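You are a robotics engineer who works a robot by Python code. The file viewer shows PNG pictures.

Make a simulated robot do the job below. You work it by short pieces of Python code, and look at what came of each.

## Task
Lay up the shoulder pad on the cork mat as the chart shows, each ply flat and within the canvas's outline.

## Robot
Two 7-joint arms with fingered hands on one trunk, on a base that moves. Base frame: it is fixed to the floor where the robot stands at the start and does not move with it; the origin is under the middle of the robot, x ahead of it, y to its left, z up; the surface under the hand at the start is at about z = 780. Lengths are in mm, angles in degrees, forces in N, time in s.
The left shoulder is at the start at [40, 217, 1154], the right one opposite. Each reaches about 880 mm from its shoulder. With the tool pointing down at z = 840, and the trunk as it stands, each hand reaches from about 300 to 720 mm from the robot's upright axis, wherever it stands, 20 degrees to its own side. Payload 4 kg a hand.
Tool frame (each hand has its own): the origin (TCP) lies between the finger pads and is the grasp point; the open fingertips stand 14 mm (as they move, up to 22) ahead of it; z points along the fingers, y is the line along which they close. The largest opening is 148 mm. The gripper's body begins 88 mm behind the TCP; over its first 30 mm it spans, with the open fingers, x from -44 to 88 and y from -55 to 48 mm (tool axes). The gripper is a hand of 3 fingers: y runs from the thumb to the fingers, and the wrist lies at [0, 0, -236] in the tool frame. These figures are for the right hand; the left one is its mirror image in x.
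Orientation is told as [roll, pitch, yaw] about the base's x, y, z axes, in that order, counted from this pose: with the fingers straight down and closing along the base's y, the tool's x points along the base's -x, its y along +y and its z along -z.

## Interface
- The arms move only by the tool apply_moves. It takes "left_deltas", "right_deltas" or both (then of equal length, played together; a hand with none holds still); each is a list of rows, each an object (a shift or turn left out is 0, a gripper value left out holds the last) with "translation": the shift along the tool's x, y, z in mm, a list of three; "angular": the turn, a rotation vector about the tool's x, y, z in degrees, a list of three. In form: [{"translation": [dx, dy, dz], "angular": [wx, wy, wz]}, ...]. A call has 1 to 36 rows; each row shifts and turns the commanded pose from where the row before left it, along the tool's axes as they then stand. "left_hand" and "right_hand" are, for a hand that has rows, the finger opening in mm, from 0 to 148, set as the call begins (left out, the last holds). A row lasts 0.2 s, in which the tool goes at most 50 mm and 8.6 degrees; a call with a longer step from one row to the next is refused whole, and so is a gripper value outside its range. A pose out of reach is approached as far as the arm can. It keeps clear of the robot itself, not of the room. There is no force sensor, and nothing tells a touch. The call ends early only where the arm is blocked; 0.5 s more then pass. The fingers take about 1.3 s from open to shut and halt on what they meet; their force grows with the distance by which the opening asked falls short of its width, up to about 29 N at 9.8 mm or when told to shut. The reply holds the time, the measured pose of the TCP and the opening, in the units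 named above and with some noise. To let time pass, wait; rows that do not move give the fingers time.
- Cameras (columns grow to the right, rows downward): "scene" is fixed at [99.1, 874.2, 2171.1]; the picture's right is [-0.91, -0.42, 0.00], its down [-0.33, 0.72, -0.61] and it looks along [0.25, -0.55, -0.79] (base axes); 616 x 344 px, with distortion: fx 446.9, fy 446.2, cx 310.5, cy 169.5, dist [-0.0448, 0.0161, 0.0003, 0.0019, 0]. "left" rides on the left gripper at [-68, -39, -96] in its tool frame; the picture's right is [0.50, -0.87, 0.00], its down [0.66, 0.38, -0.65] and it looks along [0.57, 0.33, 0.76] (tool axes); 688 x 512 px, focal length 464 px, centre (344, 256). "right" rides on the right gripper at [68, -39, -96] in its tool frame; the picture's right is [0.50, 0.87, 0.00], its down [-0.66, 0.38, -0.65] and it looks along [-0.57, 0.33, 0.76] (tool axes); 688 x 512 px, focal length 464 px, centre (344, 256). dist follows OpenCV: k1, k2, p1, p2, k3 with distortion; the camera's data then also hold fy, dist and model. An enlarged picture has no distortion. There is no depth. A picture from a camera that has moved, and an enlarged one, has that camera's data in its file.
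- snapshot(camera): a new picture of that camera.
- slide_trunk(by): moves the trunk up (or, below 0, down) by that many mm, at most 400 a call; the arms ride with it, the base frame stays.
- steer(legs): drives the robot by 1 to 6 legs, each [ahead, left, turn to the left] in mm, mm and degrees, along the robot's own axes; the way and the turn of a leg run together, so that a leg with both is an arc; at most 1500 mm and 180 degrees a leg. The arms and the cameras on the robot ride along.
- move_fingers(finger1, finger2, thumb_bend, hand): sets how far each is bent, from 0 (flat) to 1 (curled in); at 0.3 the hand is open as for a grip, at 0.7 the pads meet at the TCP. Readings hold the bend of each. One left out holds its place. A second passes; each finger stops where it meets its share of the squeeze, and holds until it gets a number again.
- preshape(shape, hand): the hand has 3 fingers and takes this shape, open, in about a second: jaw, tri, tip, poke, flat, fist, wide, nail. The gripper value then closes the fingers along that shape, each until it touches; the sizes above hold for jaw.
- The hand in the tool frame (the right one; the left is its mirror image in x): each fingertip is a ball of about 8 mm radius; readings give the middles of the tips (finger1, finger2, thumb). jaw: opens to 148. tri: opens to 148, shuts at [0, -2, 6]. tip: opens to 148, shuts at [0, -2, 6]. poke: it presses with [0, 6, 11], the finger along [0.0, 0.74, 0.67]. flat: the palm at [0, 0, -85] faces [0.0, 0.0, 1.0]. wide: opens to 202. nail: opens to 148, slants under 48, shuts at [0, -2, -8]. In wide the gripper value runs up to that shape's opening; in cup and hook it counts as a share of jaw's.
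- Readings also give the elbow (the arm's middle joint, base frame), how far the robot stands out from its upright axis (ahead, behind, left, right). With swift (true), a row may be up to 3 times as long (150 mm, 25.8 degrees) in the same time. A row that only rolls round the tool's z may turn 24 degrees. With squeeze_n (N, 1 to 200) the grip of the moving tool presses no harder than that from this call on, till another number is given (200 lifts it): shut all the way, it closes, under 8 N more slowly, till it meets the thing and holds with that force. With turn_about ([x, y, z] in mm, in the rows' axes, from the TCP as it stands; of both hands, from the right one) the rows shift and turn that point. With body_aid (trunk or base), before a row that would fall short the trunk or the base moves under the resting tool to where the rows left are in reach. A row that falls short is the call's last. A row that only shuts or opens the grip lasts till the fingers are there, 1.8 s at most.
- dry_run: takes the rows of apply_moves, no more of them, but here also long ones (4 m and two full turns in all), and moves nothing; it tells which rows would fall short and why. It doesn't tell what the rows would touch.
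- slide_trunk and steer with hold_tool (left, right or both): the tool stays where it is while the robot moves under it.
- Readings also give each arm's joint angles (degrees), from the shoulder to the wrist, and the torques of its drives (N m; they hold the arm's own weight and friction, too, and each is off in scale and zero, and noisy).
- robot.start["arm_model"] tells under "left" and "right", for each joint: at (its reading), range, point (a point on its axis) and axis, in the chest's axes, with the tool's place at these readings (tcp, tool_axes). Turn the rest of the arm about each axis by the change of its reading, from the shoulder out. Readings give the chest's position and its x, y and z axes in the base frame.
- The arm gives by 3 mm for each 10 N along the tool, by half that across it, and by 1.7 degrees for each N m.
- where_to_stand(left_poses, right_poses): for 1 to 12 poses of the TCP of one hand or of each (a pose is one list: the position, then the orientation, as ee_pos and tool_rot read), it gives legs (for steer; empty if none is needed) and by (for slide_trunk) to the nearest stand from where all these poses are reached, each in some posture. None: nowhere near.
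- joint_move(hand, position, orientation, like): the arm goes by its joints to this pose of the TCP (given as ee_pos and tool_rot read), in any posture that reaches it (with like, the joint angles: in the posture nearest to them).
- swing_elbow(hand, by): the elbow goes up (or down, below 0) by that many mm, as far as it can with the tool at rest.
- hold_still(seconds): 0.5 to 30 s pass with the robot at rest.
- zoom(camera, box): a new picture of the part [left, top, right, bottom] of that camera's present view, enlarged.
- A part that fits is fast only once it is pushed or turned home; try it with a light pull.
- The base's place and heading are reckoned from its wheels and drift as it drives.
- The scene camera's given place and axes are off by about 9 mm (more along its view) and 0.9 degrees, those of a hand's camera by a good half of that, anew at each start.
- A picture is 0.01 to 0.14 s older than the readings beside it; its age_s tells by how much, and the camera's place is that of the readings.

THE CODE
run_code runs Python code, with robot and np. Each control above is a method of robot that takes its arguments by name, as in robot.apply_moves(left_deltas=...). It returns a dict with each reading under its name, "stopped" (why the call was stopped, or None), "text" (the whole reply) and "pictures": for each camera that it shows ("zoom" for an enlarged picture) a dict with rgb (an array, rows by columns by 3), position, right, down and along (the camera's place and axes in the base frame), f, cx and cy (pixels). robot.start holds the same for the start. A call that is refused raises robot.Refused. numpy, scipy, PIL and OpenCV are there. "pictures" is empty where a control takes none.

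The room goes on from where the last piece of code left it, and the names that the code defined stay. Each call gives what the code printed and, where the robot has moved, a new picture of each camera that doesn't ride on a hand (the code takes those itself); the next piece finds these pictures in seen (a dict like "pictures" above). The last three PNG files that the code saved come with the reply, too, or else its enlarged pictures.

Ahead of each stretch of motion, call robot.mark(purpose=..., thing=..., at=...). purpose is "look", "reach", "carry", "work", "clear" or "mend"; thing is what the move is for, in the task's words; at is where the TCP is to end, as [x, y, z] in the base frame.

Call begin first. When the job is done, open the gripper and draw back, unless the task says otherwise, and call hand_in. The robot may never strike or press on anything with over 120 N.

Request:
begin()

```text
The code runs in /workdir/runs/start0.
time: 0.0
left_ee_pos: [385.3, 235.7, 1095.1]
left_tool_rot: [0.1, 0.2, -0.1]
left_width: 148.0
left_shape: jaw
left_bend: [0.3, 0.3, 0.3]
left_fingertips: [[-70.8, 41.0, 6.2], [70.8, 42.1, 5.8], [0.8, -82.4, 5.6]]
left_joint angles: [118.9, 50.9, -91.5, 118.9, -106.7, 123.2, -62.9]
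left_joint torques: [13.76, -3.72, 5.18, -2.63, -0.01, -0.1, 0.05]
left_elbow: [260.5, 479.2, 1277.2]
right_ee_pos: [442.7, -94.1, 1015.5]
right_tool_rot: [-0.1, 0.0, -0.1]
right_width: 147.8
right_shape: jaw
right_bend: [0.3, 0.3, 0.3]
right_fingertips: [[71.6, 40.7, 6.4], [-71.2, 41.0, 6.0], [0.8, -82.3, 5.9]]
right_joint angles: [99.0, 28.3, -83.1, 109.3, -120.3, 120.9, 130.9]
right_joint torques: [18.08, -0.3, 7.27, -1.6, 0.02, 0.17, -0.11]
right_elbow: [369.9, -363.5, 1208.3]
trunk travel left (down, up): [-325.0, 181.0]
robot x, y, heading: [2.3, 0.3, -0.2]
stands out: [525.0, 276.0, 546.0, 426.0]
chest position: [3.9, 1.0, 1155.3]
chest axes: [[1.0, 0.0, -0.0043], [0.0, 1.0, -0.0007], [0.0043, 0.0007, 1.0]]
at 0 s; pictures: scene
```

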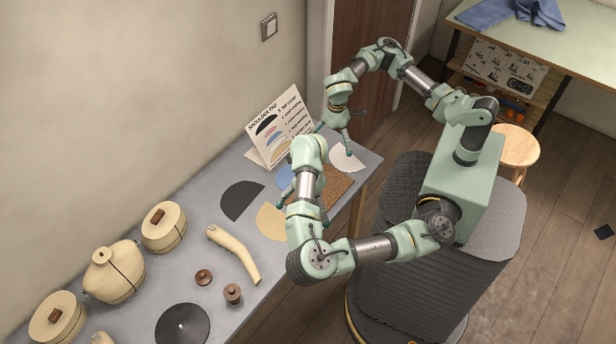

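```python
from PIL import Image
import json
def save(p,name): Image.fromarray(p['rgb']).save(name)
print(robot.start.keys())
z=robot.zoom(camera='scene',box=[200,70,400,260]); save(z['pictures']['zoom'],'z.png')
l=robot.snapshot(camera='left'); r=robot.snapshot(camera='right')
L0=l['pictures']['left'];R0=r['pictures']['right']
save(L0,'l.png');save(R0,'r.png')
for p in (L0,R0,z['pictures']['zoom']): print({k:v for k,v in p.items() if k!='rgb'}, p['rgb'].shape)
print(robot.start['arm_model'])
```

```text
dict_keys(['stopped', 'text', 'time', 'left_ee_pos', 'left_tool_rot', 'left_width', 'left_shape', 'left_bend', 'left_fingertips', 'left_joint angles', 'left_joint torques', 'left_elbow', 'right_ee_pos', 'right_tool_rot', 'right_width', 'right_shape', 'right_bend', 'right_fingertips', 'right_joint angles', 'right_joint torques', 'right_elbow', 'trunk travel left (down, up)', 'robot x, y, heading', 'stands out', 'chest position', 'chest axes', 'pictures', 'arm_model'])
{'position': array([ 454.2,  196.5, 1191.9]), 'right': array([-5.003e-01, -8.658e-01, -4.000e-04]), 'down': array([-0.6555,  0.3785,  0.6535]), 'along': array([-0.5657,  0.3272, -0.757 ]), 'f': 463.5, 'cx': 344.0, 'cy': 256.0, 'age_s': 0.026} (512, 688, 3)
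{'position': array([ 375.5, -134.3, 1112.7]), 'right': array([-0.4985,  0.867 ,  0.0016]), 'down': array([0.6576, 0.3769, 0.6523]), 'along': array([ 0.5648,  0.3262, -0.7581]), 'f': 463.5, 'cx': 344.0, 'cy': 256.0, 'age_s': 0.046} (512, 688, 3)
{'position': array([  99.1,  874.2, 2171.1]), 'right': array([-0.9096, -0.4155,  0.    ]), 'down': array([-0.3295,  0.7212, -0.6093]), 'along': array([ 0.2532, -0.5542, -0.7929]), 'f': 809.3, 'cx': 327.4, 'cy': 181.4, 'age_s': 0.023} (346, 616, 3)
{'left': {'at': [118.88, 50.93, -91.5, 118.92, -106.68, 123.16, -62.85], 'range': [[-66.0, 170.0], [-23.0, 147.0], [-147.0, 147.0], [2.0, 144.0], [-164.0, 164.0], [-164.0, 164.0], [-172.0, 172.0]], 'point': [[35.0, 145.7, 1.1], [35.0, 215.8, 1.1], [95.3, 300.8, 34.8], [256.9, 480.3, 124.0], [311.5, 409.2, 151.6], [375.4, 234.1, 182.2], [375.8, 234.1, 127.2]], 'axis': [[0.0, -1.0, -0.0007], [-0.4868, -0.0006, 0.8735], [-0.5505, -0.7762, -0.3073], [0.4689, 0.0171, -0.8831], [-0.3383, 0.927, -0.1617], [0.3911, 0.7702, 0.5039], [-0.0077, -0.0009, 1.0]], 'slides': [False, False, False, False, False, False, False], 'tcp': [377.2, 234.3, -53.5], 'tool_axes': [[-1.0, -0.0002, -0.0077], [-0.0002, 1.0, 0.0009], [0.0077, 0.0009, -1.0]]}, 'right': {'at': [99.0, 28.32, -83.1, 109.29, -120.27, 120.87, 130.91], 'range': [[-66.0, 170.0], [-23.0, 147.0], [-147.0, 147.0], [2.0, 144.0], [-164.0, 164.0], [-164.0, 164.0], [-172.0, 172.0]], 'point': [[35.0, -147.2, 0.9], [35.0, -217.3, 0.8], [130.2, -269.3, 16.3], [365.7, -364.4, 58.2], [406.7, -281.9, 76.4], [431.9, -96.5, 102.3], [432.3, -96.4, 47.3]], 'axis': [[0.0, -1.0, -0.0007], [0.1607, 0.0006, -0.987], [0.8688, -0.4746, 0.1411], [-0.2158, -0.1064, 0.9706], [0.1336, 0.9815, 0.1373], [-0.5624, 0.6565, -0.5027], [0.0067, 0.0019, -1.0]], 'slides': [False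, False, False, False, False, False, False], 'tcp': [433.5, -96.1, -133.3], 'tool_axes': [[-1.0, 0.0021, -0.0067], [0.002, 1.0, 0.0019], [0.0067, 0.0019, -1.0]]}}
at 0 s; pictures: z.png, l.png, r.png
```

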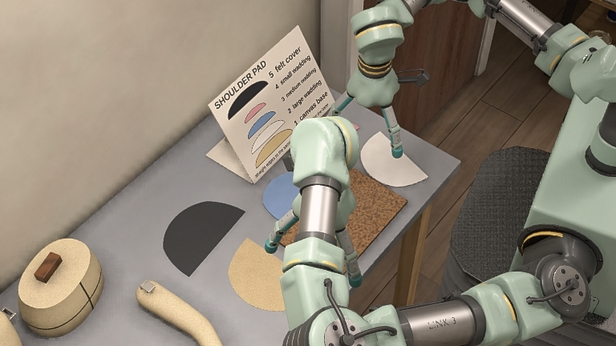

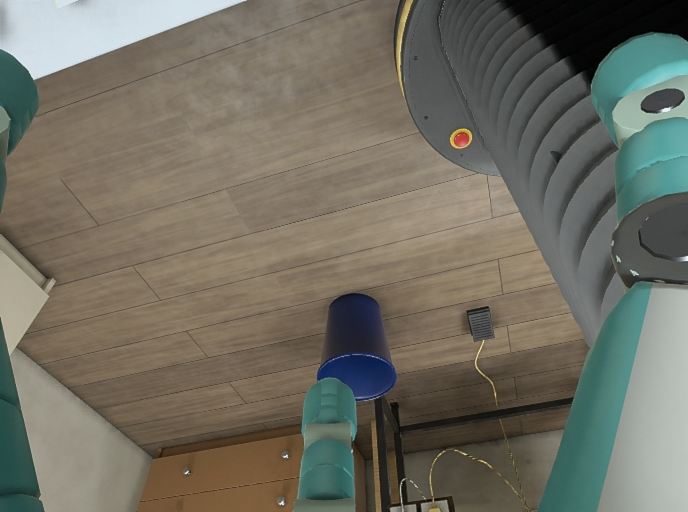

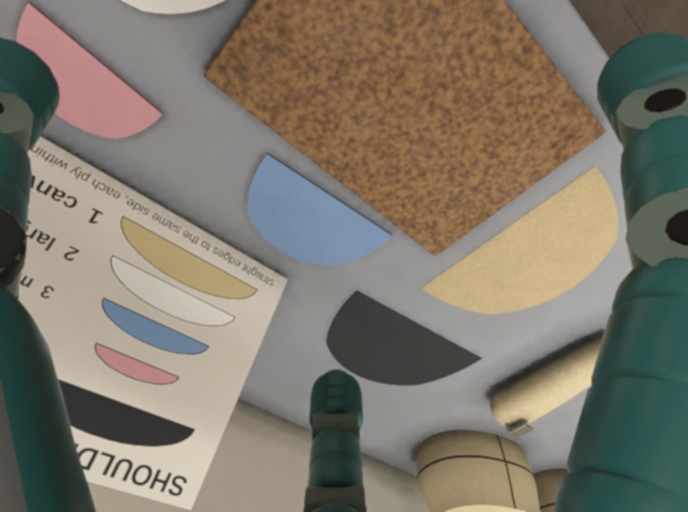

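```python
z=robot.zoom(camera='scene',box=[240,78,330,172]); save(z['pictures']['zoom'],'z.png')
z2=robot.zoom(camera='right',box=[0,120,320,512]); Image.fromarray(z2['pictures']['zoom']['rgb'][::-1,::-1]).save('z2.png')
z3=robot.zoom(camera='scene',box=[210,130,380,250]); save(z3['pictures']['zoom'],'z3.png')
```

```text
at 0 s; pictures: z.png, z2.png, z3.png
```

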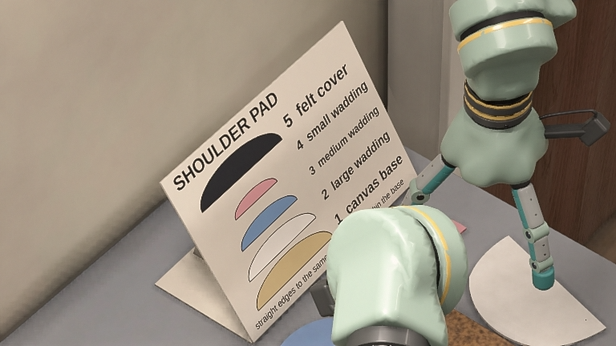

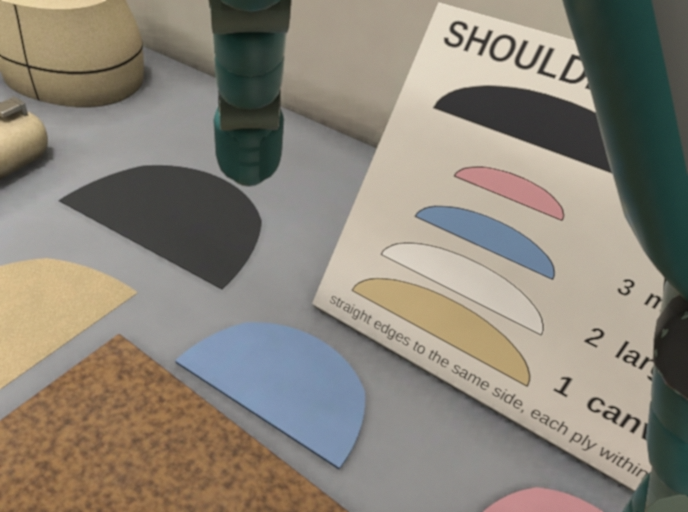

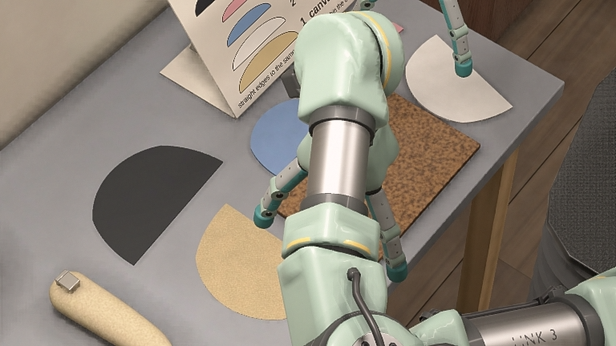

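```python
import cv2
def proj(p,P):
    P=np.asarray(P,float); d=P-np.array(p['position'])
    x=d@p['right']; y=d@p['down']; zz=d@p['along']
    x=x/zz;y=y/zz
    if 'dist' in p and p['dist'] is not None:
        k1,k2,p1,p2,k3=p['dist']; r2=x*x+y*y
        rad=1+k1*r2+k2*r2*r2+k3*r2**3
        x,y=x*rad+2*p1*x*y+p2*(r2+2*x*x), y*rad+p1*(r2+2*y*y)+2*p2*x*y
    u=p['f']*x+p['cx']; v=p.get('fy',p['f'])*y+p['cy']
    u=np.where(zz>0,u,-1e4)
    return np.stack([u,v],-1)
def ray(p,u,v):
    x=(u-p['cx'])/p['f']; y=(v-p['cy'])/p.get('fy',p['f'])
    if 'dist' in p and p['dist'] is not None:
        x,y=cv2.undistortPoints(np.array([[[x,y]]],float),np.eye(3),np.array(p['dist'])).ravel()
    d=x*np.array(p['right'])+y*np.array(p['down'])+np.array(p['along']); return d/np.linalg.norm(d)
def hit(p,u,v,z=780):
    d=ray(p,u,v); o=np.array(p['position']); return o+d*(z-o[2])/d[2]
def top(p,z=780,xr=(250,800),yr=(-400,400),s=1.3,grid=50):
    xs=xr[1]-np.arange(int((xr[1]-xr[0])*s))/s; ys=yr[1]-np.arange(int((yr[1]-yr[0])*s))/s
    Y,X=np.meshgrid(ys,xs); uv=proj(p,np.stack([X,Y,np.full_like(X,z)],-1)).astype(np.float32)
    im=cv2.remap(p['rgb'],uv[...,0],uv[...,1],cv2.INTER_CUBIC)
    if grid:
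        ov=im.copy()
        for x in range(int(np.ceil(xr[0]/grid))*grid,xr[1],grid):
            r_=int((xr[1]-x)*s); cv2.line(ov,(0,r_),(im.shape[1],r_),(0,255,0),1); cv2.putText(im,str(x),(0,r_-2),0,0.4,(255,0,0),1);cv2.putText(ov,str(x),(0,r_-2),0,0.4,(255,0,0),1)
        for y in range(int(np.ceil(yr[0]/grid))*grid,yr[1],grid):
            c=int((yr[1]-y)*s); cv2.line(ov,(c,0),(c,im.shape[0]),(0,255,0),1); cv2.putText(im,str(y),(c+2,12),0,0.4,(255,0,0),1);cv2.putText(ov,str(y),(c+2,12),0,0.4,(255,0,0),1)
        im=cv2.addWeighted(im,0.75,ov,0.25,0)
    return im
S0=z3['pictures']['zoom']
Image.fromarray(top(S0)).save('a.png'); Image.fromarray(top(R0)).save('b.png')
print({k:v for k,v in robot.start['pictures']['scene'].items() if k!='rgb'})
```

```text
{'position': array([  99.1,  874.2, 2171.1]), 'right': array([-0.9096, -0.4155,  0.    ]), 'down': array([-0.3295,  0.7212, -0.6093]), 'along': array([ 0.2532, -0.5542, -0.7929]), 'f': 446.9, 'cx': 310.5, 'cy': 169.5, 'fy': 446.2, 'dist': array([-0.0448,  0.0161,  0.0003,  0.0019,  0.    ]), 'model': 'radial', 'age_s': 0.023}
at 0 s; pictures: a.png, b.png
```

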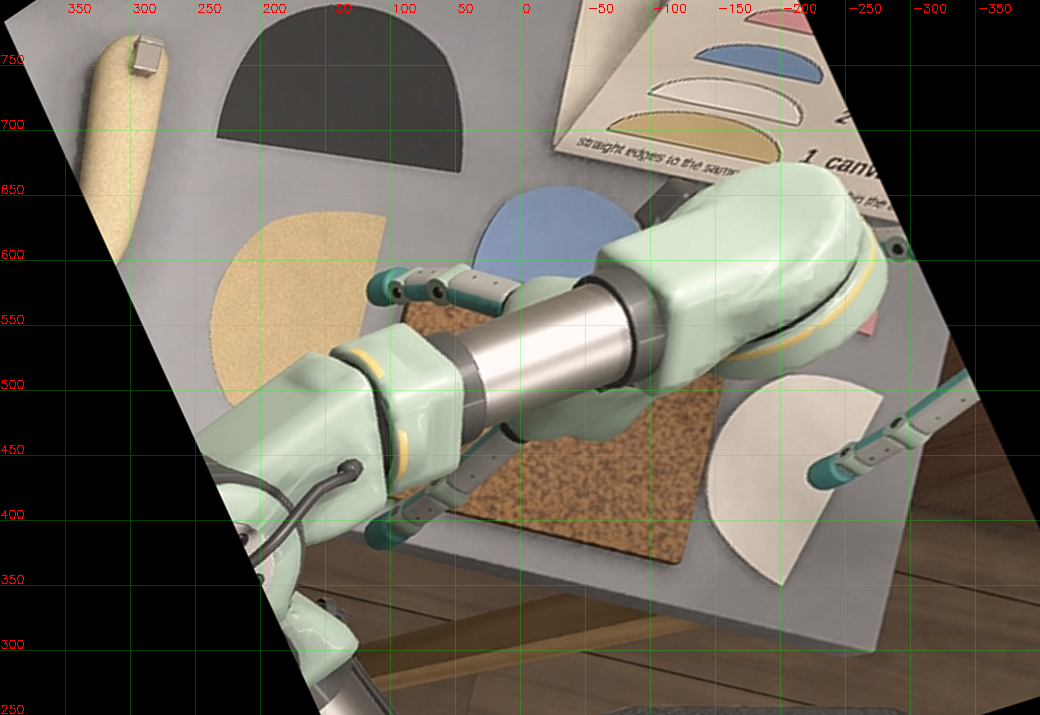

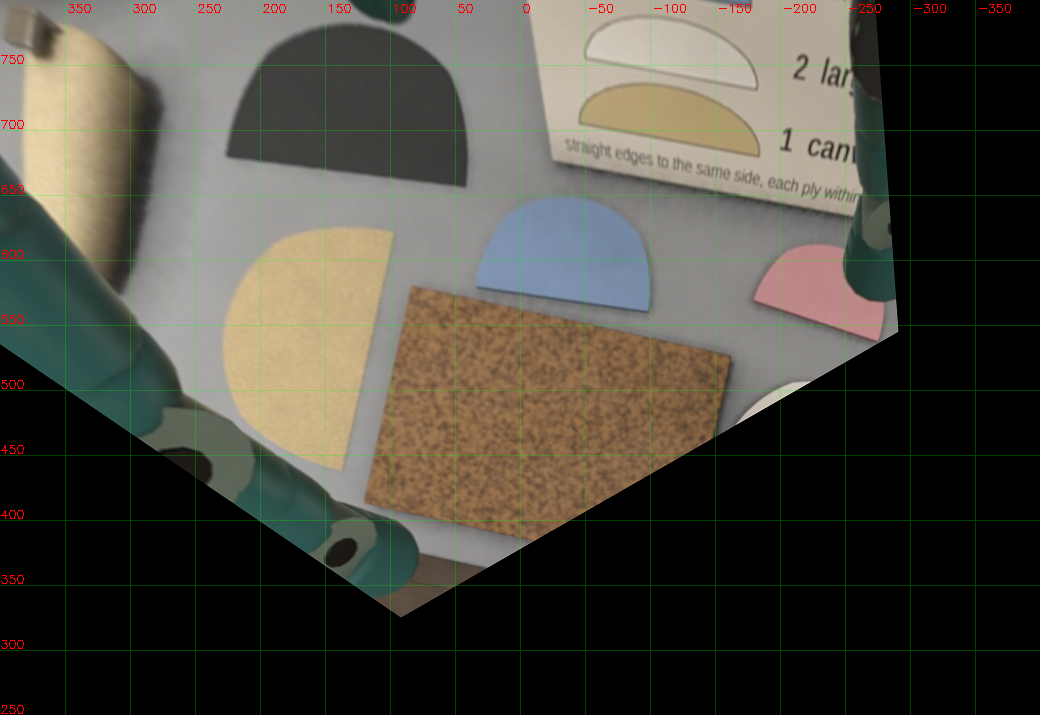

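```python
a=robot.zoom(camera='right',box=[230,130,450,300]); save(a['pictures']['zoom'],'a.png')
b=robot.zoom(camera='right',box=[0,0,260,190]); save(b['pictures']['zoom'],'b.png')
c=robot.zoom(camera='scene',box=[300,130,390,200]); save(c['pictures']['zoom'],'c.png')
```

```text
at 0 s; pictures: a.png, b.png, c.png
```

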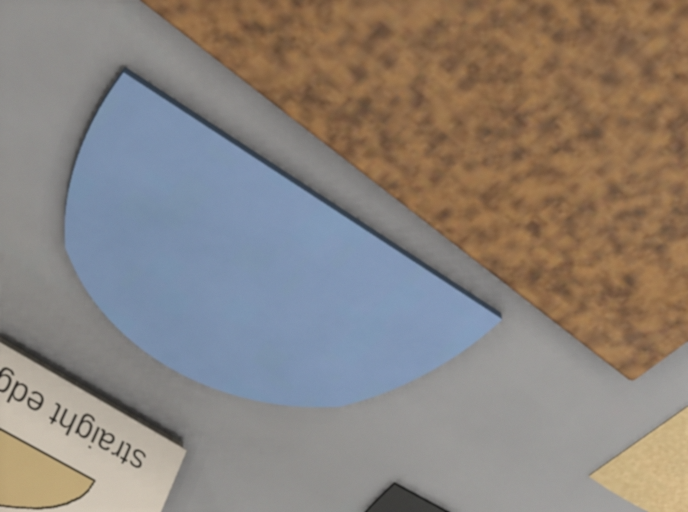

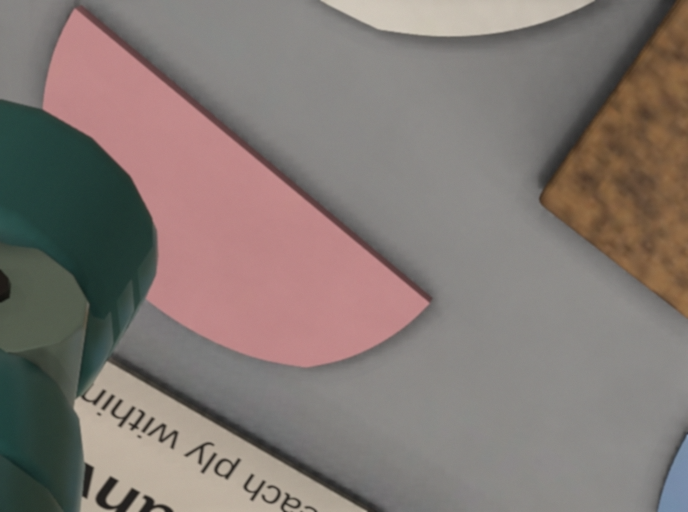

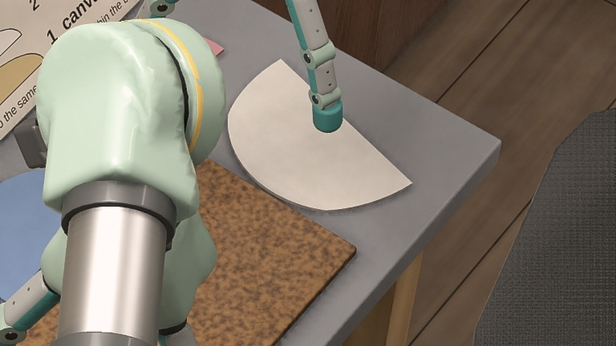

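```python
from scipy.spatial.transform import Rotation as Rot, Slerp
RZ=np.diag([-1.,1,-1])
def Rm(rpy): return Rot.from_euler('xyz',rpy,degrees=True).as_matrix()@RZ
def rpy(R): return Rot.from_matrix(R@RZ).as_euler('xyz',degrees=True)
rs=[robot.snapshot(camera='right') for i in range(6)]
print(rs[0]['text'])
for h in ('left','right'):
    if h+'_ee_pos' in rs[0]:
        print(np.array([r[h+'_ee_pos']+r[h+'_tool_rot'] for r in rs]))
lp=[[540,170,795,0,0,168],[465,-20,800,0,0,78],[715,130,795,0,0,83],[715,130,880,0,0,83]]
rp=[[445,-205,795,0,0,152],[605,-28,795,0,0,82],[583,-235,795,0,0,72],[465,-20,800,0,0,78]]
w=robot.where_to_stand(left_poses=lp,right_poses=rp); print(w['text'])
w=robot.where_to_stand(left_poses=lp[:2],right_poses=rp); print(w['text'])
full=robot.zoom(camera='scene',box=[280,100,580,344]); save(full['pictures']['zoom'],'a.png')
```

```text
taken
legs: [[150.0, 75.0, 0.0], [0.0, 0.0, -15.0]]
by: 0.0
legs: [[75.0, 0.0, 0.0]]
by: -100.0
at 0 s; pictures: scene, a.png
```

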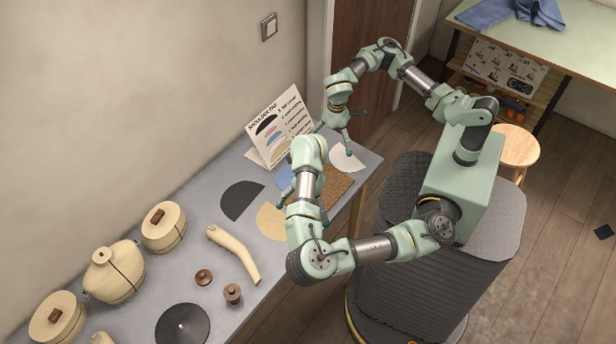

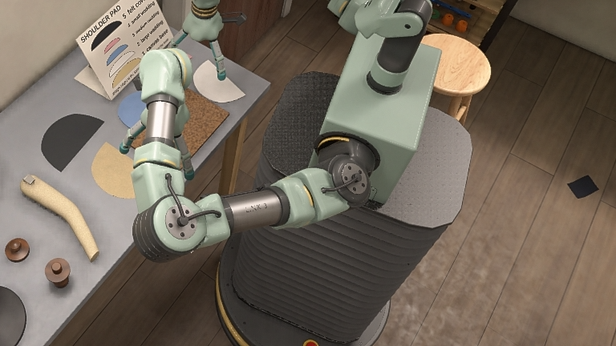

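```python
st=robot.start
cmd={h:(np.array(st[h+'_ee_pos'],float),Rm(st[h+'_tool_rot'])) for h in ('left','right')}
def rows_from(p,R,poses):
    rows=[]
    for p2,R2 in poses:
        t=R.T@(np.array(p2)-p); w=Rot.from_matrix(R.T@R2).as_rotvec(degrees=True)
        rows.append({'translation':[float(x) for x in t],'angular':[float(x) for x in w]}); p=np.array(p2,float);R=R2
    return rows
def dry(h,ps):
    rows=rows_from(*cmd[h],[(np.array(q[:3],float),Rm(q[3:])) for q in ps])
    r=robot.dry_run(**{h+'_deltas':rows}); print(h,ps[-1],r['text']); return r
dry('left',[[460,200,950,0,0,84],[540,170,795,0,0,168]])
dry('left',[[460,200,950,0,0,84],[465,-20,800,0,0,78]])
dry('left',[[460,200,950,0,0,84],[715,130,795,0,0,83]])
dry('right',[[440,-150,950,0,0,76],[445,-205,795,0,0,152]])
dry('right',[[440,-150,950,0,0,76],[605,-28,795,0,0,82]])
dry('right',[[440,-150,950,0,0,76],[583,-235,795,0,0,72]])
dry('right',[[440,-150,950,0,0,76],[465,-20,800,0,0,78]])
F=full['pictures']['zoom']
ims=[top(F,z=zz,xr=(-400,500),yr=(-400,400),s=0.6,grid=100) for zz in (700,780,860)]
Image.fromarray(np.hstack(ims)).save('a.png')
```

```text
left [540, 170, 795, 0, 0, 168] every row is in reach
left fingertips at the last pose, as now bent (base frame): [[463.0, 144.0, 791.0], [602.0, 114.0, 792.0], [558.0, 249.0, 791.0]]
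left [465, -20, 800, 0, 0, 78] every row is in reach
left fingertips at the last pose, as now bent (base frame): [[441.0, 57.0, 796.0], [412.0, -82.0, 796.0], [547.0, -38.0, 797.0]]
left [715, 130, 795, 0, 0, 83] left hand would fall short: row 2 (row 2: the arm is stretched; short by 48.0 mm and 0.0 degrees; no clear posture reaches the last pose from here; it does with the base 100.0 mm ahead and 0.0 to the left; it does with the tool turned by [-4.0, -30.0, 0.0] degrees about the base axes; with body_aid the robot looks for a place from which the rows are in reach)
left fingertips at the last pose, as now bent (base frame): [[684.0, 205.0, 792.0], [667.0, 64.0, 792.0], [798.0, 120.0, 793.0]]
right [445, -205, 795, 0, 0, 152] every row is in reach
right fingertips at the last pose, as now bent (base frame): [[487.0, -275.0, 790.0], [361.0, -209.0, 790.0], [482.0, -133.0, 790.0]]
right [605, -28, 795, 0, 0, 82] every row is in reach
right fingertips at the last pose, as now bent (base frame): [[553.0, -93.0, 790.0], [573.0, 47.0, 791.0], [684.0, -40.0, 790.0]]
right [583, -235, 795, 0, 0, 72] every row is in reach
right fingertips at the last pose, as now bent (base frame): [[520.0, -291.0, 790.0], [564.0, -156.0, 790.0], [659.0, -261.0, 790.0]]
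right [465, -20, 800, 0, 0, 78] every row is in reach
right fingertips at the last pose, as now bent (base frame): [[408.0, -82.0, 796.0], [438.0, 57.0, 796.0], [543.0, -38.0, 796.0]]
at 0 s; pictures: scene, a.png
```

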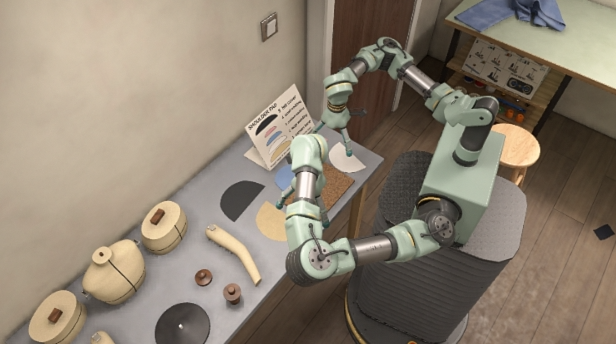

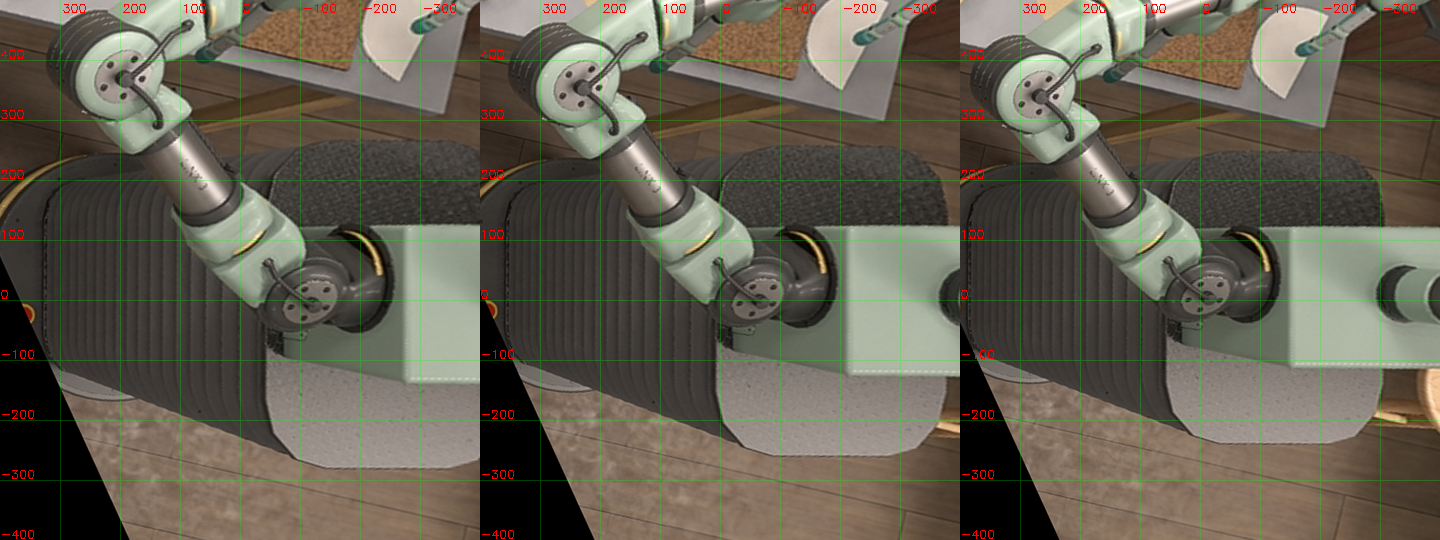

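```python
robot.mark(purpose='reach',thing='canvas base',at=[478,170,1095])
r=robot.steer(legs=[[55,0,-10]]); print(r['text'])
R1=robot.snapshot(camera='right')['pictures']['right']; save(R1,'r.png')
Image.fromarray(top(R1)).save('b.png')
```

```text
time: 1.9
left_ee_pos: [475.2, 158.2, 1096.4]
left_tool_rot: [-0.1, 0.0, -10.2]
left_width: 148.0
left_shape: jaw
left_bend: [0.3, 0.3, 0.3]
left_fingertips: [[-70.8, 41.0, 6.2], [70.8, 42.1, 5.8], [0.8, -82.4, 5.6]]
left_joint angles: [118.9, 51.0, -91.4, 119.0, -106.6, 123.2, -62.8]
left_joint torques: [13.13, -3.9, 5.03, -2.58, -0.1, -0.19, -0.05]
left_elbow: [395.2, 420.3, 1275.8]
right_ee_pos: [472.6, -174.8, 1017.5]
right_tool_rot: [0.0, 0.1, -10.3]
right_width: 147.8
right_shape: jaw
right_bend: [0.3, 0.3, 0.3]
right_fingertips: [[71.6, 40.7, 6.4], [-71.2, 41.0, 6.0], [0.8, -82.3, 5.9]]
right_joint angles: [99.0, 28.3, -83.1, 109.3, -120.3, 120.9, 130.9]
right_joint torques: [17.74, -0.72, 6.84, -1.7, -0.13, 0.02, -0.08]
right_elbow: [352.7, -428.4, 1210.7]
trunk travel left (down, up): [-325.0, 181.0]
robot x, y, heading: [55.6, -7.7, -10.3]
stands out: [524.0, 276.0, 547.0, 425.0]
chest position: [58.6, -6.1, 1153.0]
chest axes: [[0.9842, -0.1773, -0.0034], [0.1773, 0.9842, -0.0008], [0.0035, 0.0001, 1.0]]
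at 2 s; pictures: scene, r.png, b.png
```

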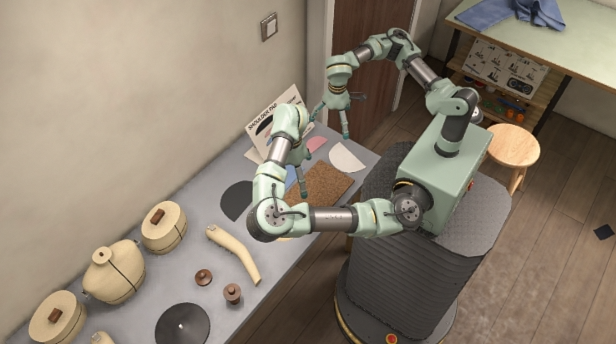

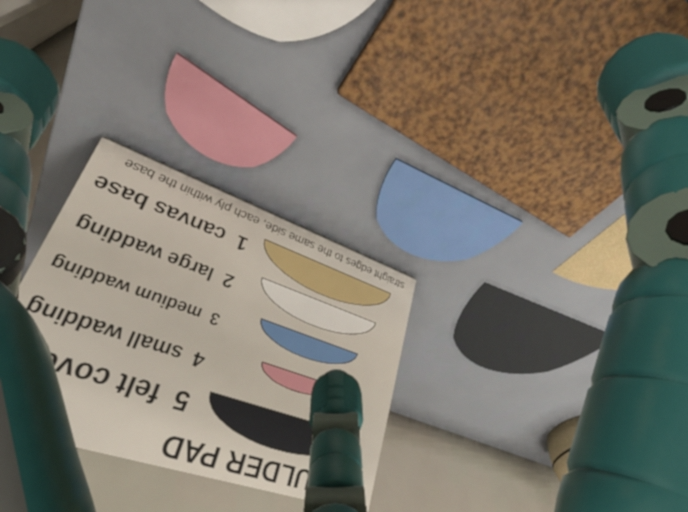

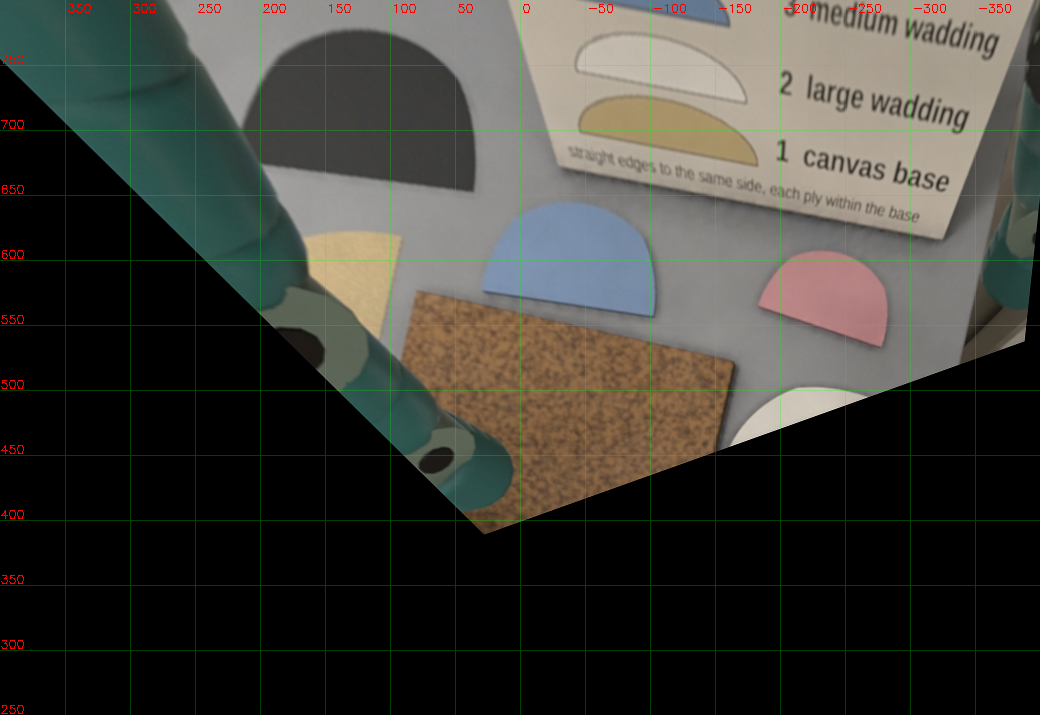

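```python
cmd={h:(np.array(r[h+'_ee_pos'],float),Rm(r[h+'_tool_rot'])) for h in ('left','right')}
cyaw={h:r[h+'_tool_rot'][2] for h in ('left','right')}
LOG=[]
def plan(h,wps,v=45.,w=8.3,n=None,ease=True):
    # wps: list of [x,y,z,yaw] or [x,y,z,roll,pitch,yaw]; smooth curve through them
    from scipy.interpolate import PchipInterpolator
    p,R=cmd[h]; e=rpy(R); e[2]+=360*round((cyaw[h]-e[2])/360)
    Q=[np.r_[p,e]]+[np.array(q if len(q)==6 else [q[0],q[1],q[2],0,0,q[3]],float) for q in wps]; Q=np.array(Q)
    cost=lambda D: np.maximum(np.linalg.norm(D[:,:3],axis=1)/v,np.linalg.norm(D[:,3:],axis=1)/w)
    s=np.r_[0,np.cumsum(cost(np.diff(Q,axis=0))+1e-6)]
    D=PchipInterpolator(s,Q)(np.linspace(0,s[-1],600))
    s2=np.r_[0,np.cumsum(cost(np.diff(D,axis=0))+1e-9)]
    if n is None: n=max(1,int(np.ceil(s2[-1]+(1.0 if ease and s2[-1]>1 else 0))))
    wt=np.ones(n)
    if ease and n>=3: wt[0]=wt[-1]=0.5
    t=np.cumsum(wt)/wt.sum()*s2[-1]
    out=np.array([np.interp(t,s2,D[:,k]) for k in range(6)]).T; out[-1]=Q[-1]
    return out
def run(paths,hands={},**kw):
    n=max(len(q) for q in paths.values()); args={}
    for h,q in paths.items():
        q=np.vstack([q]+[q[-1:]]*(n-len(q)))
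        args[h+'_deltas']=rows_from(*cmd[h],[(x[:3],Rm(x[3:])) for x in q])
        if h in hands: args[h+'_hand']=hands[h]
    r=robot.apply_moves(**args,**kw)
    for h,q in paths.items():
        cmd[h]=(q[-1][:3].copy(),Rm(q[-1][3:])); cyaw[h]=q[-1][5]
        print(h,'cmd',np.round(q[-1],1),'meas',r[h+'_ee_pos'],r[h+'_tool_rot'],'w',r[h+'_width'],'bend',r[h+'_bend'],'\n  tips',r[h+'_fingertips'],'\n  q',r[h+'_joint angles'],'tau',r[h+'_joint torques'])
    if r['stopped']: print('STOPPED',r['stopped'],r['text'])
    LOG.append(r); return r
def go(h,wps,hand=None,v=45.,w=8.3,n=None,ease=True,**kw):
    return run({h:plan(h,wps,v,w,n,ease)},{} if hand is None else {h:hand},**kw)
PICS={'left':[],'right':[]}
def snap(h,name=None):
    ps=[robot.snapshot(camera=h)['pictures'][h] for i in range(3)]
    p=dict(ps[-1]); p['rgb']=np.mean([q['rgb'] for q in ps],0).round().astype(np.uint8)
    p['spread']=np.ptp([q['position'] for q in ps],axis=0)
    for k in ('position','right','down','along'): p[k]=np.mean([q[k] for q in ps],0)
    p['cmd']=(cmd[h][0].copy(),cmd[h][1].copy()); p['read']=LOG[-1] if LOG else None
    PICS[h].append(p)
    if name: save(p,name)
    return p
robot.mark(purpose='reach',thing='canvas base',at=[533,165,795])
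r=go('left',[[510,162,975,90]],hand=90)
print(r['text'])
p=snap('left','l1.png'); print(p['spread'])
Image.fromarray(top(p)).save('b.png')
```

```text
left cmd [510. 162. 975.   0.   0.  90.] meas [510.2, 161.9, 975.6] [0.2, -0.1, 90.1] w 89.8 bend [0.46, 0.46, 0.46] 
  tips [[-44.9, 26.0, 5.4], [44.4, 26.4, 6.4], [0.3, -53.1, 6.6]] 
  q [94.9, 52.7, -84.3, 120.6, -123.2, 119.4, 38.2] tau [15.45, -1.09, 6.02, -0.75, 0.08, -0.04, -0.05]
time: 5.8
left_ee_pos: [510.2, 161.9, 975.6]
left_tool_rot: [0.2, -0.1, 90.1]
left_width: 89.8
left_shape: jaw
left_bend: [0.46, 0.46, 0.46]
left_fingertips: [[-44.9, 26.0, 5.4], [44.4, 26.4, 6.4], [0.3, -53.1, 6.6]]
left_joint angles: [94.9, 52.7, -84.3, 120.6, -123.2, 119.4, 38.2]
left_joint torques: [15.45, -1.09, 6.02, -0.75, 0.08, -0.04, -0.05]
left_elbow: [416.4, 426.7, 1179.8]
right_ee_pos: [473.3, -177.0, 1015.3]
right_tool_rot: [0.0, 0.2, -10.3]
right_width: 147.8
right_shape: jaw
right_bend: [0.3, 0.3, 0.3]
right_fingertips: [[71.6, 40.7, 6.4], [-71.2, 41.0, 6.0], [0.8, -82.3, 5.9]]
right_joint angles: [99.0, 28.3, -83.1, 109.2, -120.3, 120.9, 130.9]
right_joint torques: [18.06, -0.21, 6.95, -1.27, -0.06, 0.13, -0.06]
right_elbow: [352.7, -428.4, 1210.7]
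left joints allow a turn about the tool's z of: [220.0, -160.0]
trunk travel left (down, up): [-325.0, 181.0]
robot x, y, heading: [55.5, -7.7, -10.3]
stands out: [525.0, 276.0, 556.0, 425.0]
chest position: [60.0, -5.7, 1153.6]
chest axes: [[0.9841, -0.1774, -0.0044], [0.1774, 0.9841, -0.0007], [0.0045, -0.0001, 1.0]]
[0. 0. 0.]
at 6 s; pictures: scene, l1.png, b.png
```

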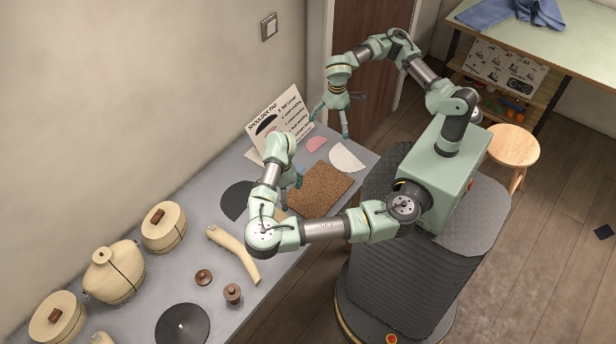

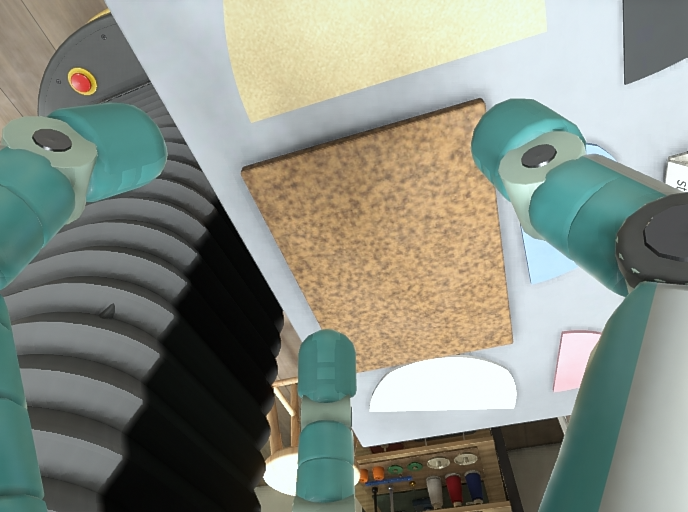

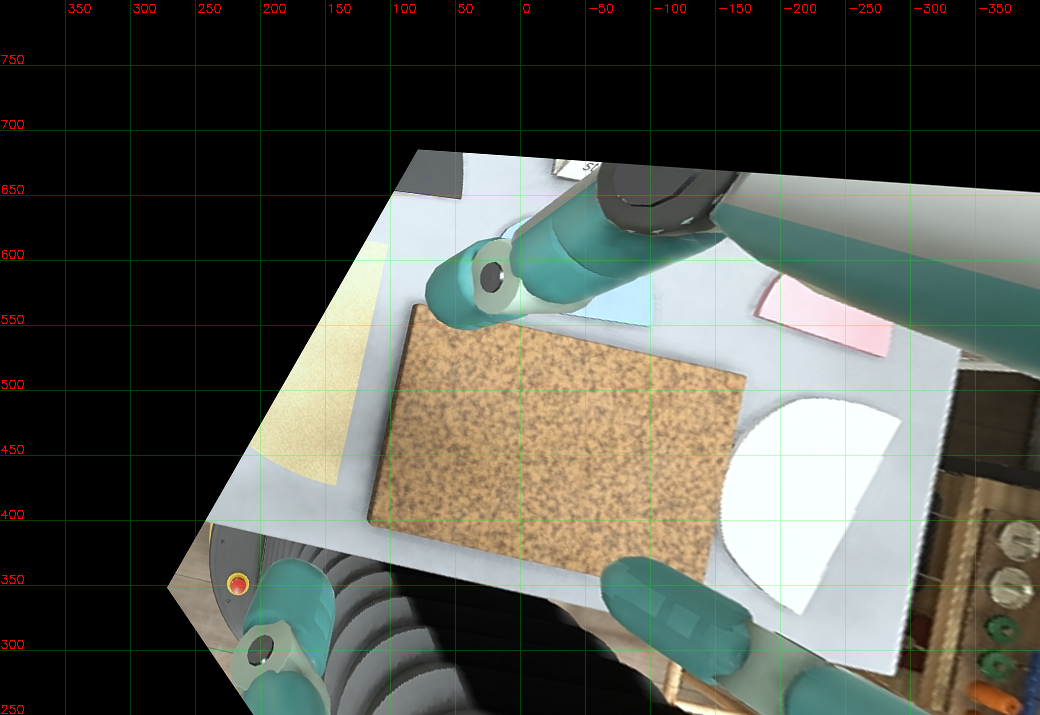

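```python
r=go('left',[[530,169,850,168]],hand=48)
p=snap('left','l1.png')
Image.fromarray(top(p)).save('b.png')
```

```text
left cmd [530. 169. 850.   0.   0. 168.] meas [530.9, 168.3, 851.0] [0.2, -0.1, 167.9] w 48.4 bend [0.57, 0.57, 0.57] 
  tips [[-26.5, 16.4, 5.8], [27.4, 16.3, 6.0], [-1.0, -32.2, 5.7]] 
  q [69.5, 51.8, -74.7, 115.8, -140.4, 115.6, 111.5] tau [14.35, 3.31, 5.85, 1.01, 0.01, -0.16, -0.01]
at 8 s; pictures: scene, l1.png, b.png
```

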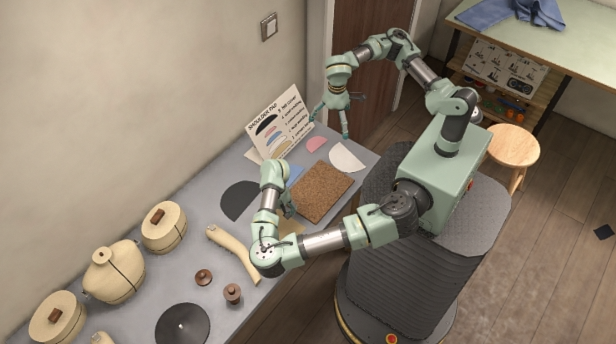

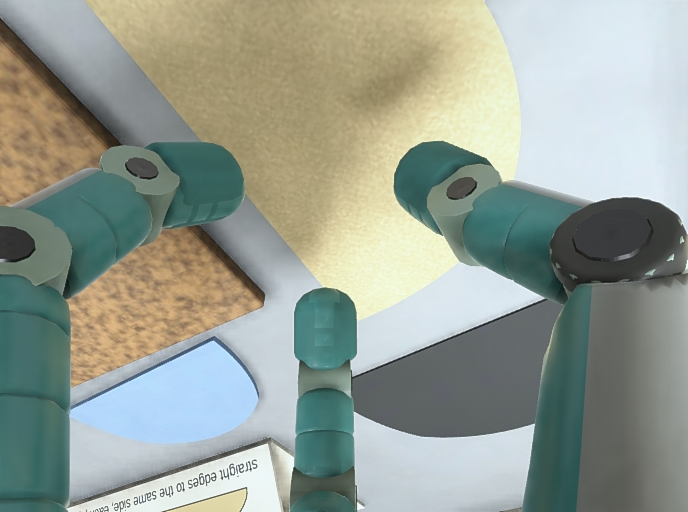

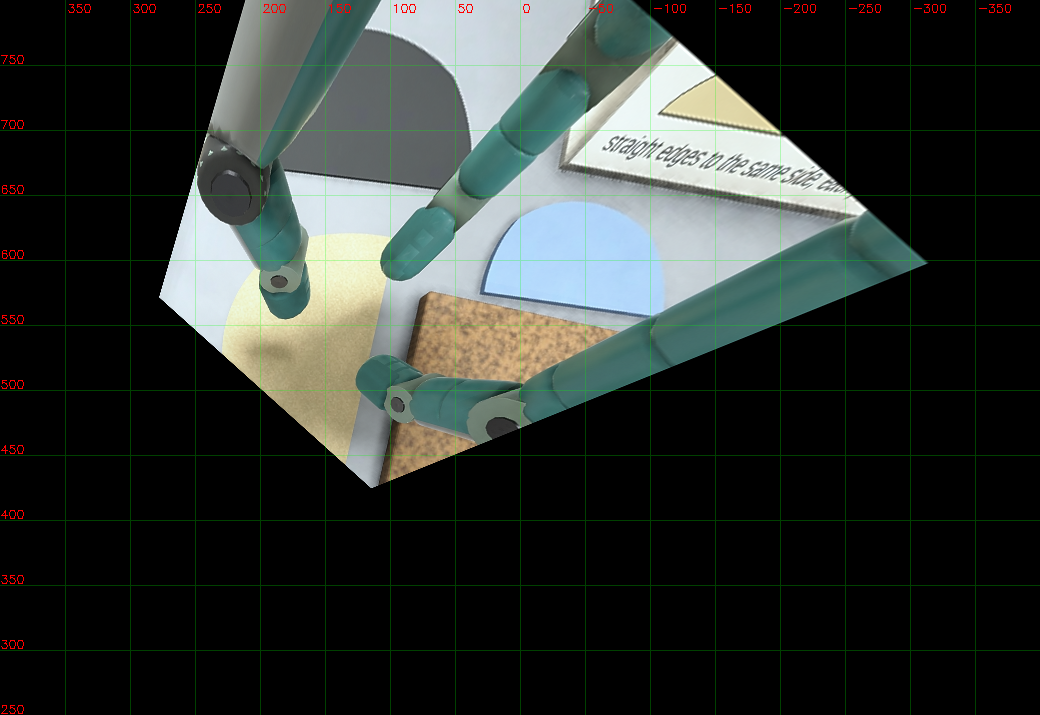

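```python
def toolpose(p,h):
    # tool pose from the camera's given pose
    sx=1 if h=='right' else -1
    C=np.array([p['right'],p['down'],p['along']]).T
    U,_,Vt=np.linalg.svd(C); C=U@Vt
    return C
p0=robot.start
MNT={}
for h,pp in (('left',L0),('right',R0)):
    R=Rm(p0[h+'_tool_rot']); C=toolpose(pp,h); MNT[h]=(R.T@(pp['position']-np.array(p0[h+'_ee_pos'])),R.T@C); print(h,MNT[h])
for pp in PICS['left']:
    rd=pp['read']; R=Rm(rd['left_tool_rot']); print(R.T@(pp['position']-np.array(rd['left_ee_pos'])),np.round(R.T@toolpose(pp,'left'),4))
def drawtips(p,h,rd=None):
    rd=rd or p['read']; R=Rm(rd[h+'_tool_rot']); o=np.array(rd[h+'_ee_pos']); im=p['rgb'].copy()
    for t in rd[h+'_fingertips']:
        P=o+R@np.array(t); u,v=proj(p,P); d=np.linalg.norm(P-p['position'])
        cv2.circle(im,(int(u),int(v)),int(8*p['f']/d),(255,0,0),1); cv2.circle(im,(int(u),int(v)),2,(255,0,0),-1)
    return im
Image.fromarray(np.hstack([drawtips(PICS['left'][0],'left'),drawtips(PICS['left'][1],'left')])).save('a.png')
Image.fromarray(drawtips(R0,'right',p0)).save('b.png')
```

```text
left (array([-68.6299967 , -38.91026071, -97.10821368]), array([[ 4.98803544e-01,  6.58450882e-01,  5.63593346e-01],
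       [-8.66714862e-01,  3.78487930e-01,  3.24888033e-01],
       [ 6.09532360e-04, -6.50530032e-01,  7.59480287e-01]]))
right (array([ 67.12973545, -40.48680935, -97.12948516]), array([[ 0.49997878, -0.65698887, -0.56425778],
       [ 0.866032  ,  0.37693445,  0.32849505],
       [-0.00312939, -0.65290585,  0.75743261]]))
[-66.70154987 -38.47775611 -97.01863496] [[ 0.4989  0.6546  0.5679]
 [-0.8666  0.3779  0.3257]
 [-0.0014 -0.6547  0.7559]]
[-67.87420173 -38.33620069 -94.51607512] [[ 0.4989  0.6551  0.5674]
 [-0.8666  0.3782  0.3254]
 [-0.0015 -0.6541  0.7564]]
at 8 s; pictures: a.png, b.png
```

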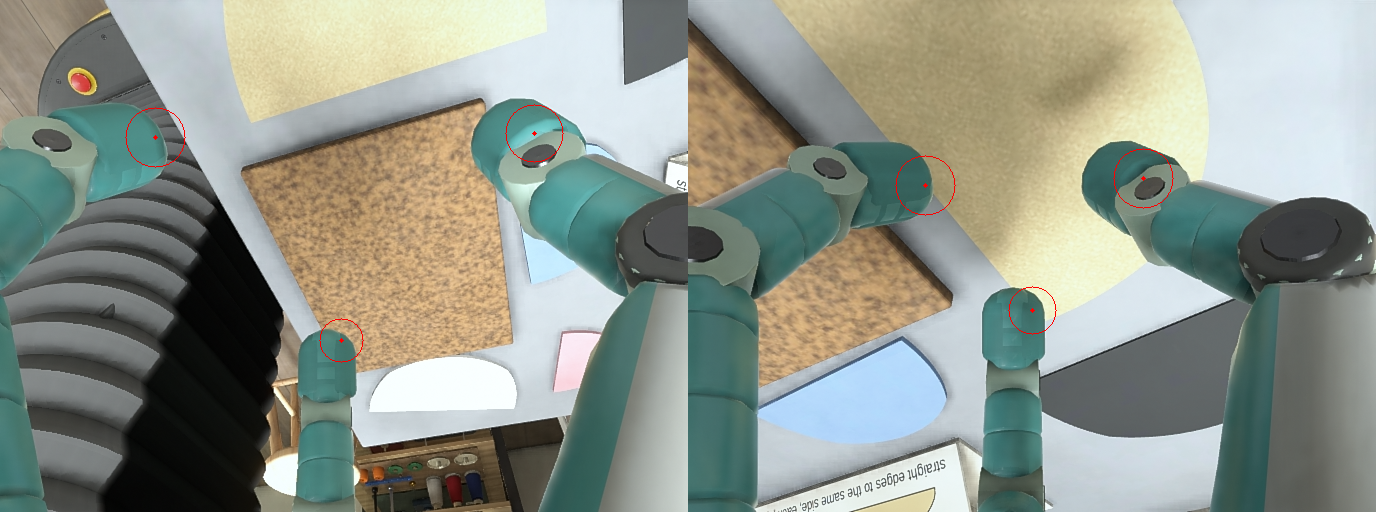

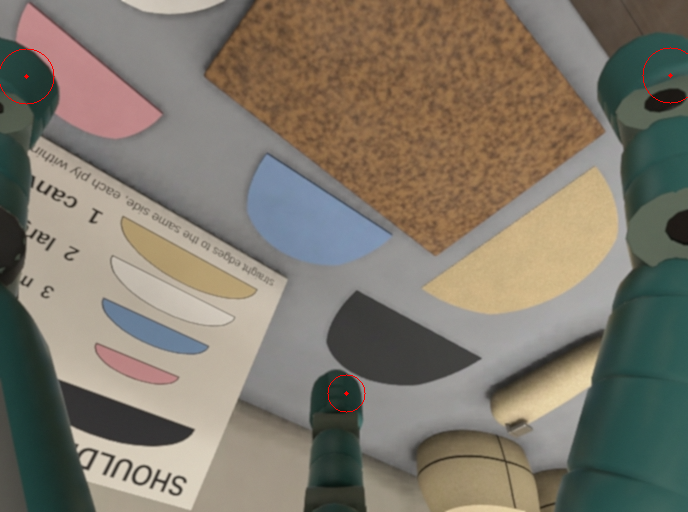

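```python
from scipy.optimize import least_squares
def camC(p):
    C=np.array([p['right'],p['down'],p['along']]).T; U,_,Vt=np.linalg.svd(C); return U@Vt
CAL={'left':np.zeros(6),'right':np.zeros(6),'scene':np.zeros(6)}
def corr(p,h,x=None):
    x=CAL[h] if x is None else x
    C=camC(p); q=dict(p); q['position']=np.array(p['position'])+C@x[:3]
    C2=C@Rot.from_rotvec(x[3:],degrees=True).as_matrix(); q['right'],q['down'],q['along']=C2.T
    return q
XR=(330,600);YR=(-190,140);SC=2.0
def rect_gray(p,z):
    im=top(p,z=z,xr=XR,yr=YR,s=SC,grid=0)
    hsv=cv2.cvtColor(im,cv2.COLOR_RGB2HSV)
    m=((hsv[...,0]>6)&(hsv[...,0]<20)&(hsv[...,1]>50)).astype(np.uint8)
    m=cv2.morphologyEx(m,cv2.MORPH_CLOSE,np.ones((7,7),np.uint8))
    g=cv2.GaussianBlur(im.astype(np.float32).mean(2),(0,0),1.5); g=g-cv2.GaussianBlur(g,(0,0),10)
    return g,m
def px2w(c,r_,z): return np.array([XR[1]-r_/SC,YR[1]-c/SC,z])
def match(ref,p,praw,z=786,hw=22,sr=40,thr=0.75):
    g0,m0=ref; g,m=rect_gray(p,z); out={}
    for r_ in range(hw+2,g.shape[0]-hw-2,24):
        for c in range(hw+2,g.shape[1]-hw-2,24):
            if m0[r_-hw:r_+hw+1,c-hw:c+hw+1].mean()<0.995: continue
            a0,b0=max(0,r_-hw-sr),max(0,c-hw-sr)
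            W=g[a0:r_+hw+sr+1,b0:c+hw+sr+1]
            res=cv2.matchTemplate(W,g0[r_-hw:r_+hw+1,c-hw:c+hw+1],cv2.TM_CCOEFF_NORMED)
            i,j=np.unravel_index(res.argmax(),res.shape)
            if res[i,j]<thr or i in(0,res.shape[0]-1) or j in (0,res.shape[1]-1): continue
            di=0.5*(res[i-1,j]-res[i+1,j])/(res[i-1,j]-2*res[i,j]+res[i+1,j]); dj=0.5*(res[i,j-1]-res[i,j+1])/(res[i,j-1]-2*res[i,j]+res[i,j+1])
            rr,cc=a0+i+hw,b0+j+hw
            if m[rr-hw:rr+hw+1,cc-hw:cc+hw+1].mean()<0.98: continue
            out[(r_,c)]=proj(p,px2w(cc+dj,rr+di,z))
    return out
SZ=robot.zoom(camera='scene',box=[270,150,375,225])['pictures']['zoom']
ref=rect_gray(PICS['left'][0],786)
VIEWS=[]
def addview(h,p,tag='',sr=40,thr=0.75):
    mm=match(ref,corr(p,h),p,sr=sr,thr=thr); print(h,tag,len(mm))
    if len(mm)>=3: VIEWS.append((h,p,mm,tag))
addview('left',PICS['left'][0]);addview('left',PICS['left'][1]);addview('right',R1);addview('right',R0,'pre');addview('scene',SZ,sr=60,thr=0.65)
def ba(zfix=None):
    keys=sorted({k for v in VIEWS for k in v[2] if sum(k in w[2] for w in VIEWS)>1}); idx={k:i for i,k in enumerate(keys)}
    # eliminate the points: residual = spread of the hits on the plane
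    def hits(x):
        out=[]
        for h,p,mm,tag in VIEWS:
            q=corr(p,h,{'left':x[0:6],'right':x[6:12],'scene':x[12:18]}[h])
            ks=[k for k in mm if k in idx]; uv=np.array([mm[k] for k in ks])
            d=((uv[:,:1]-q['cx'])/q['f'])*q['right']+((uv[:,1:]-q['cy'])/q['f'])*q['down']+q['along']
            P=q['position']+d*((x[18]-q['position'][2])/d[:,2:]); P=P[:,:2]
            if tag=='pre':
                a=np.radians(x[21]); P=(P-[470,0])@np.array([[np.cos(a),np.sin(a)],[-np.sin(a),np.cos(a)]])+[470,0]+x[19:21]
            out.append((np.array([idx[k] for k in ks]),P))
        return out
    def f(x):
        H=hits(x); S=np.zeros((len(keys),2));N=np.zeros(len(keys))
        for i,P in H: S[i]+=P;N[i]+=1
        M=S/N[:,None]
        res=[((P-M[i])/0.35*min(1,np.sqrt(20/len(i)))).ravel() for i,P in H]
        pri=np.r_[x[0:3]/3.5,x[3:6]/0.35,x[6:9]/3.5,x[9:12]/0.35,x[12:15]/8,x[15:18]/0.6,(x[18]-786)/8 if zfix is None else (x[18]-zfix)/0.3,x[19:21]/5,x[21]/0.5]
        return np.r_[np.concatenate(res),pri,extra(x)]
    x0=np.r_[CAL['left'],CAL['right'],CAL['scene'],786,0,0,0]
    s=least_squares(f,x0,loss='soft_l1',f_scale=2.5); x=s.x
    sd=np.sqrt(np.diag(np.linalg.inv(s.jac.T@s.jac)))
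    H=hits(x); S=np.zeros((len(keys),2));N=np.zeros(len(keys))
    for i,P in H: S[i]+=P;N[i]+=1
    print('rms',[round(float(np.sqrt(((P-(S/N[:,None])[i])**2).mean())),2) for i,P in H])
    for nm,sl in (('left',slice(0,6)),('right',slice(6,12)),('scene',slice(12,18)),('z,pre',slice(18,22))): print(nm,np.round(x[sl],2),'+-',np.round(sd[sl],2))
    return x
extra=lambda x: np.zeros(0)
x=ba()
```

```text
left  222
left  15
right  117
right pre 183
scene  210
rms [0.06, 0.09, 0.07, 0.06, 0.05]
left [ 5.51 -2.44 -0.54  0.47 -0.08  0.16] +- [0.83 1.78 1.84 0.16 0.17 0.19]
right [ 2.02 -1.78 -1.88 -0.27  0.47  0.18] +- [2.3  2.13 2.14 0.22 0.21 0.19]
scene [ 6.11  3.2  -9.15  0.    0.2  -0.72] +- [5.71 5.65 6.35 0.19 0.2  0.22]
z,pre [ 7.8595e+02 -2.5000e+00 -2.7300e+00 -2.2000e-01] +- [2.92 0.58 0.54 0.1 ]
at 8 s; pictures: 042_zoom.png
```

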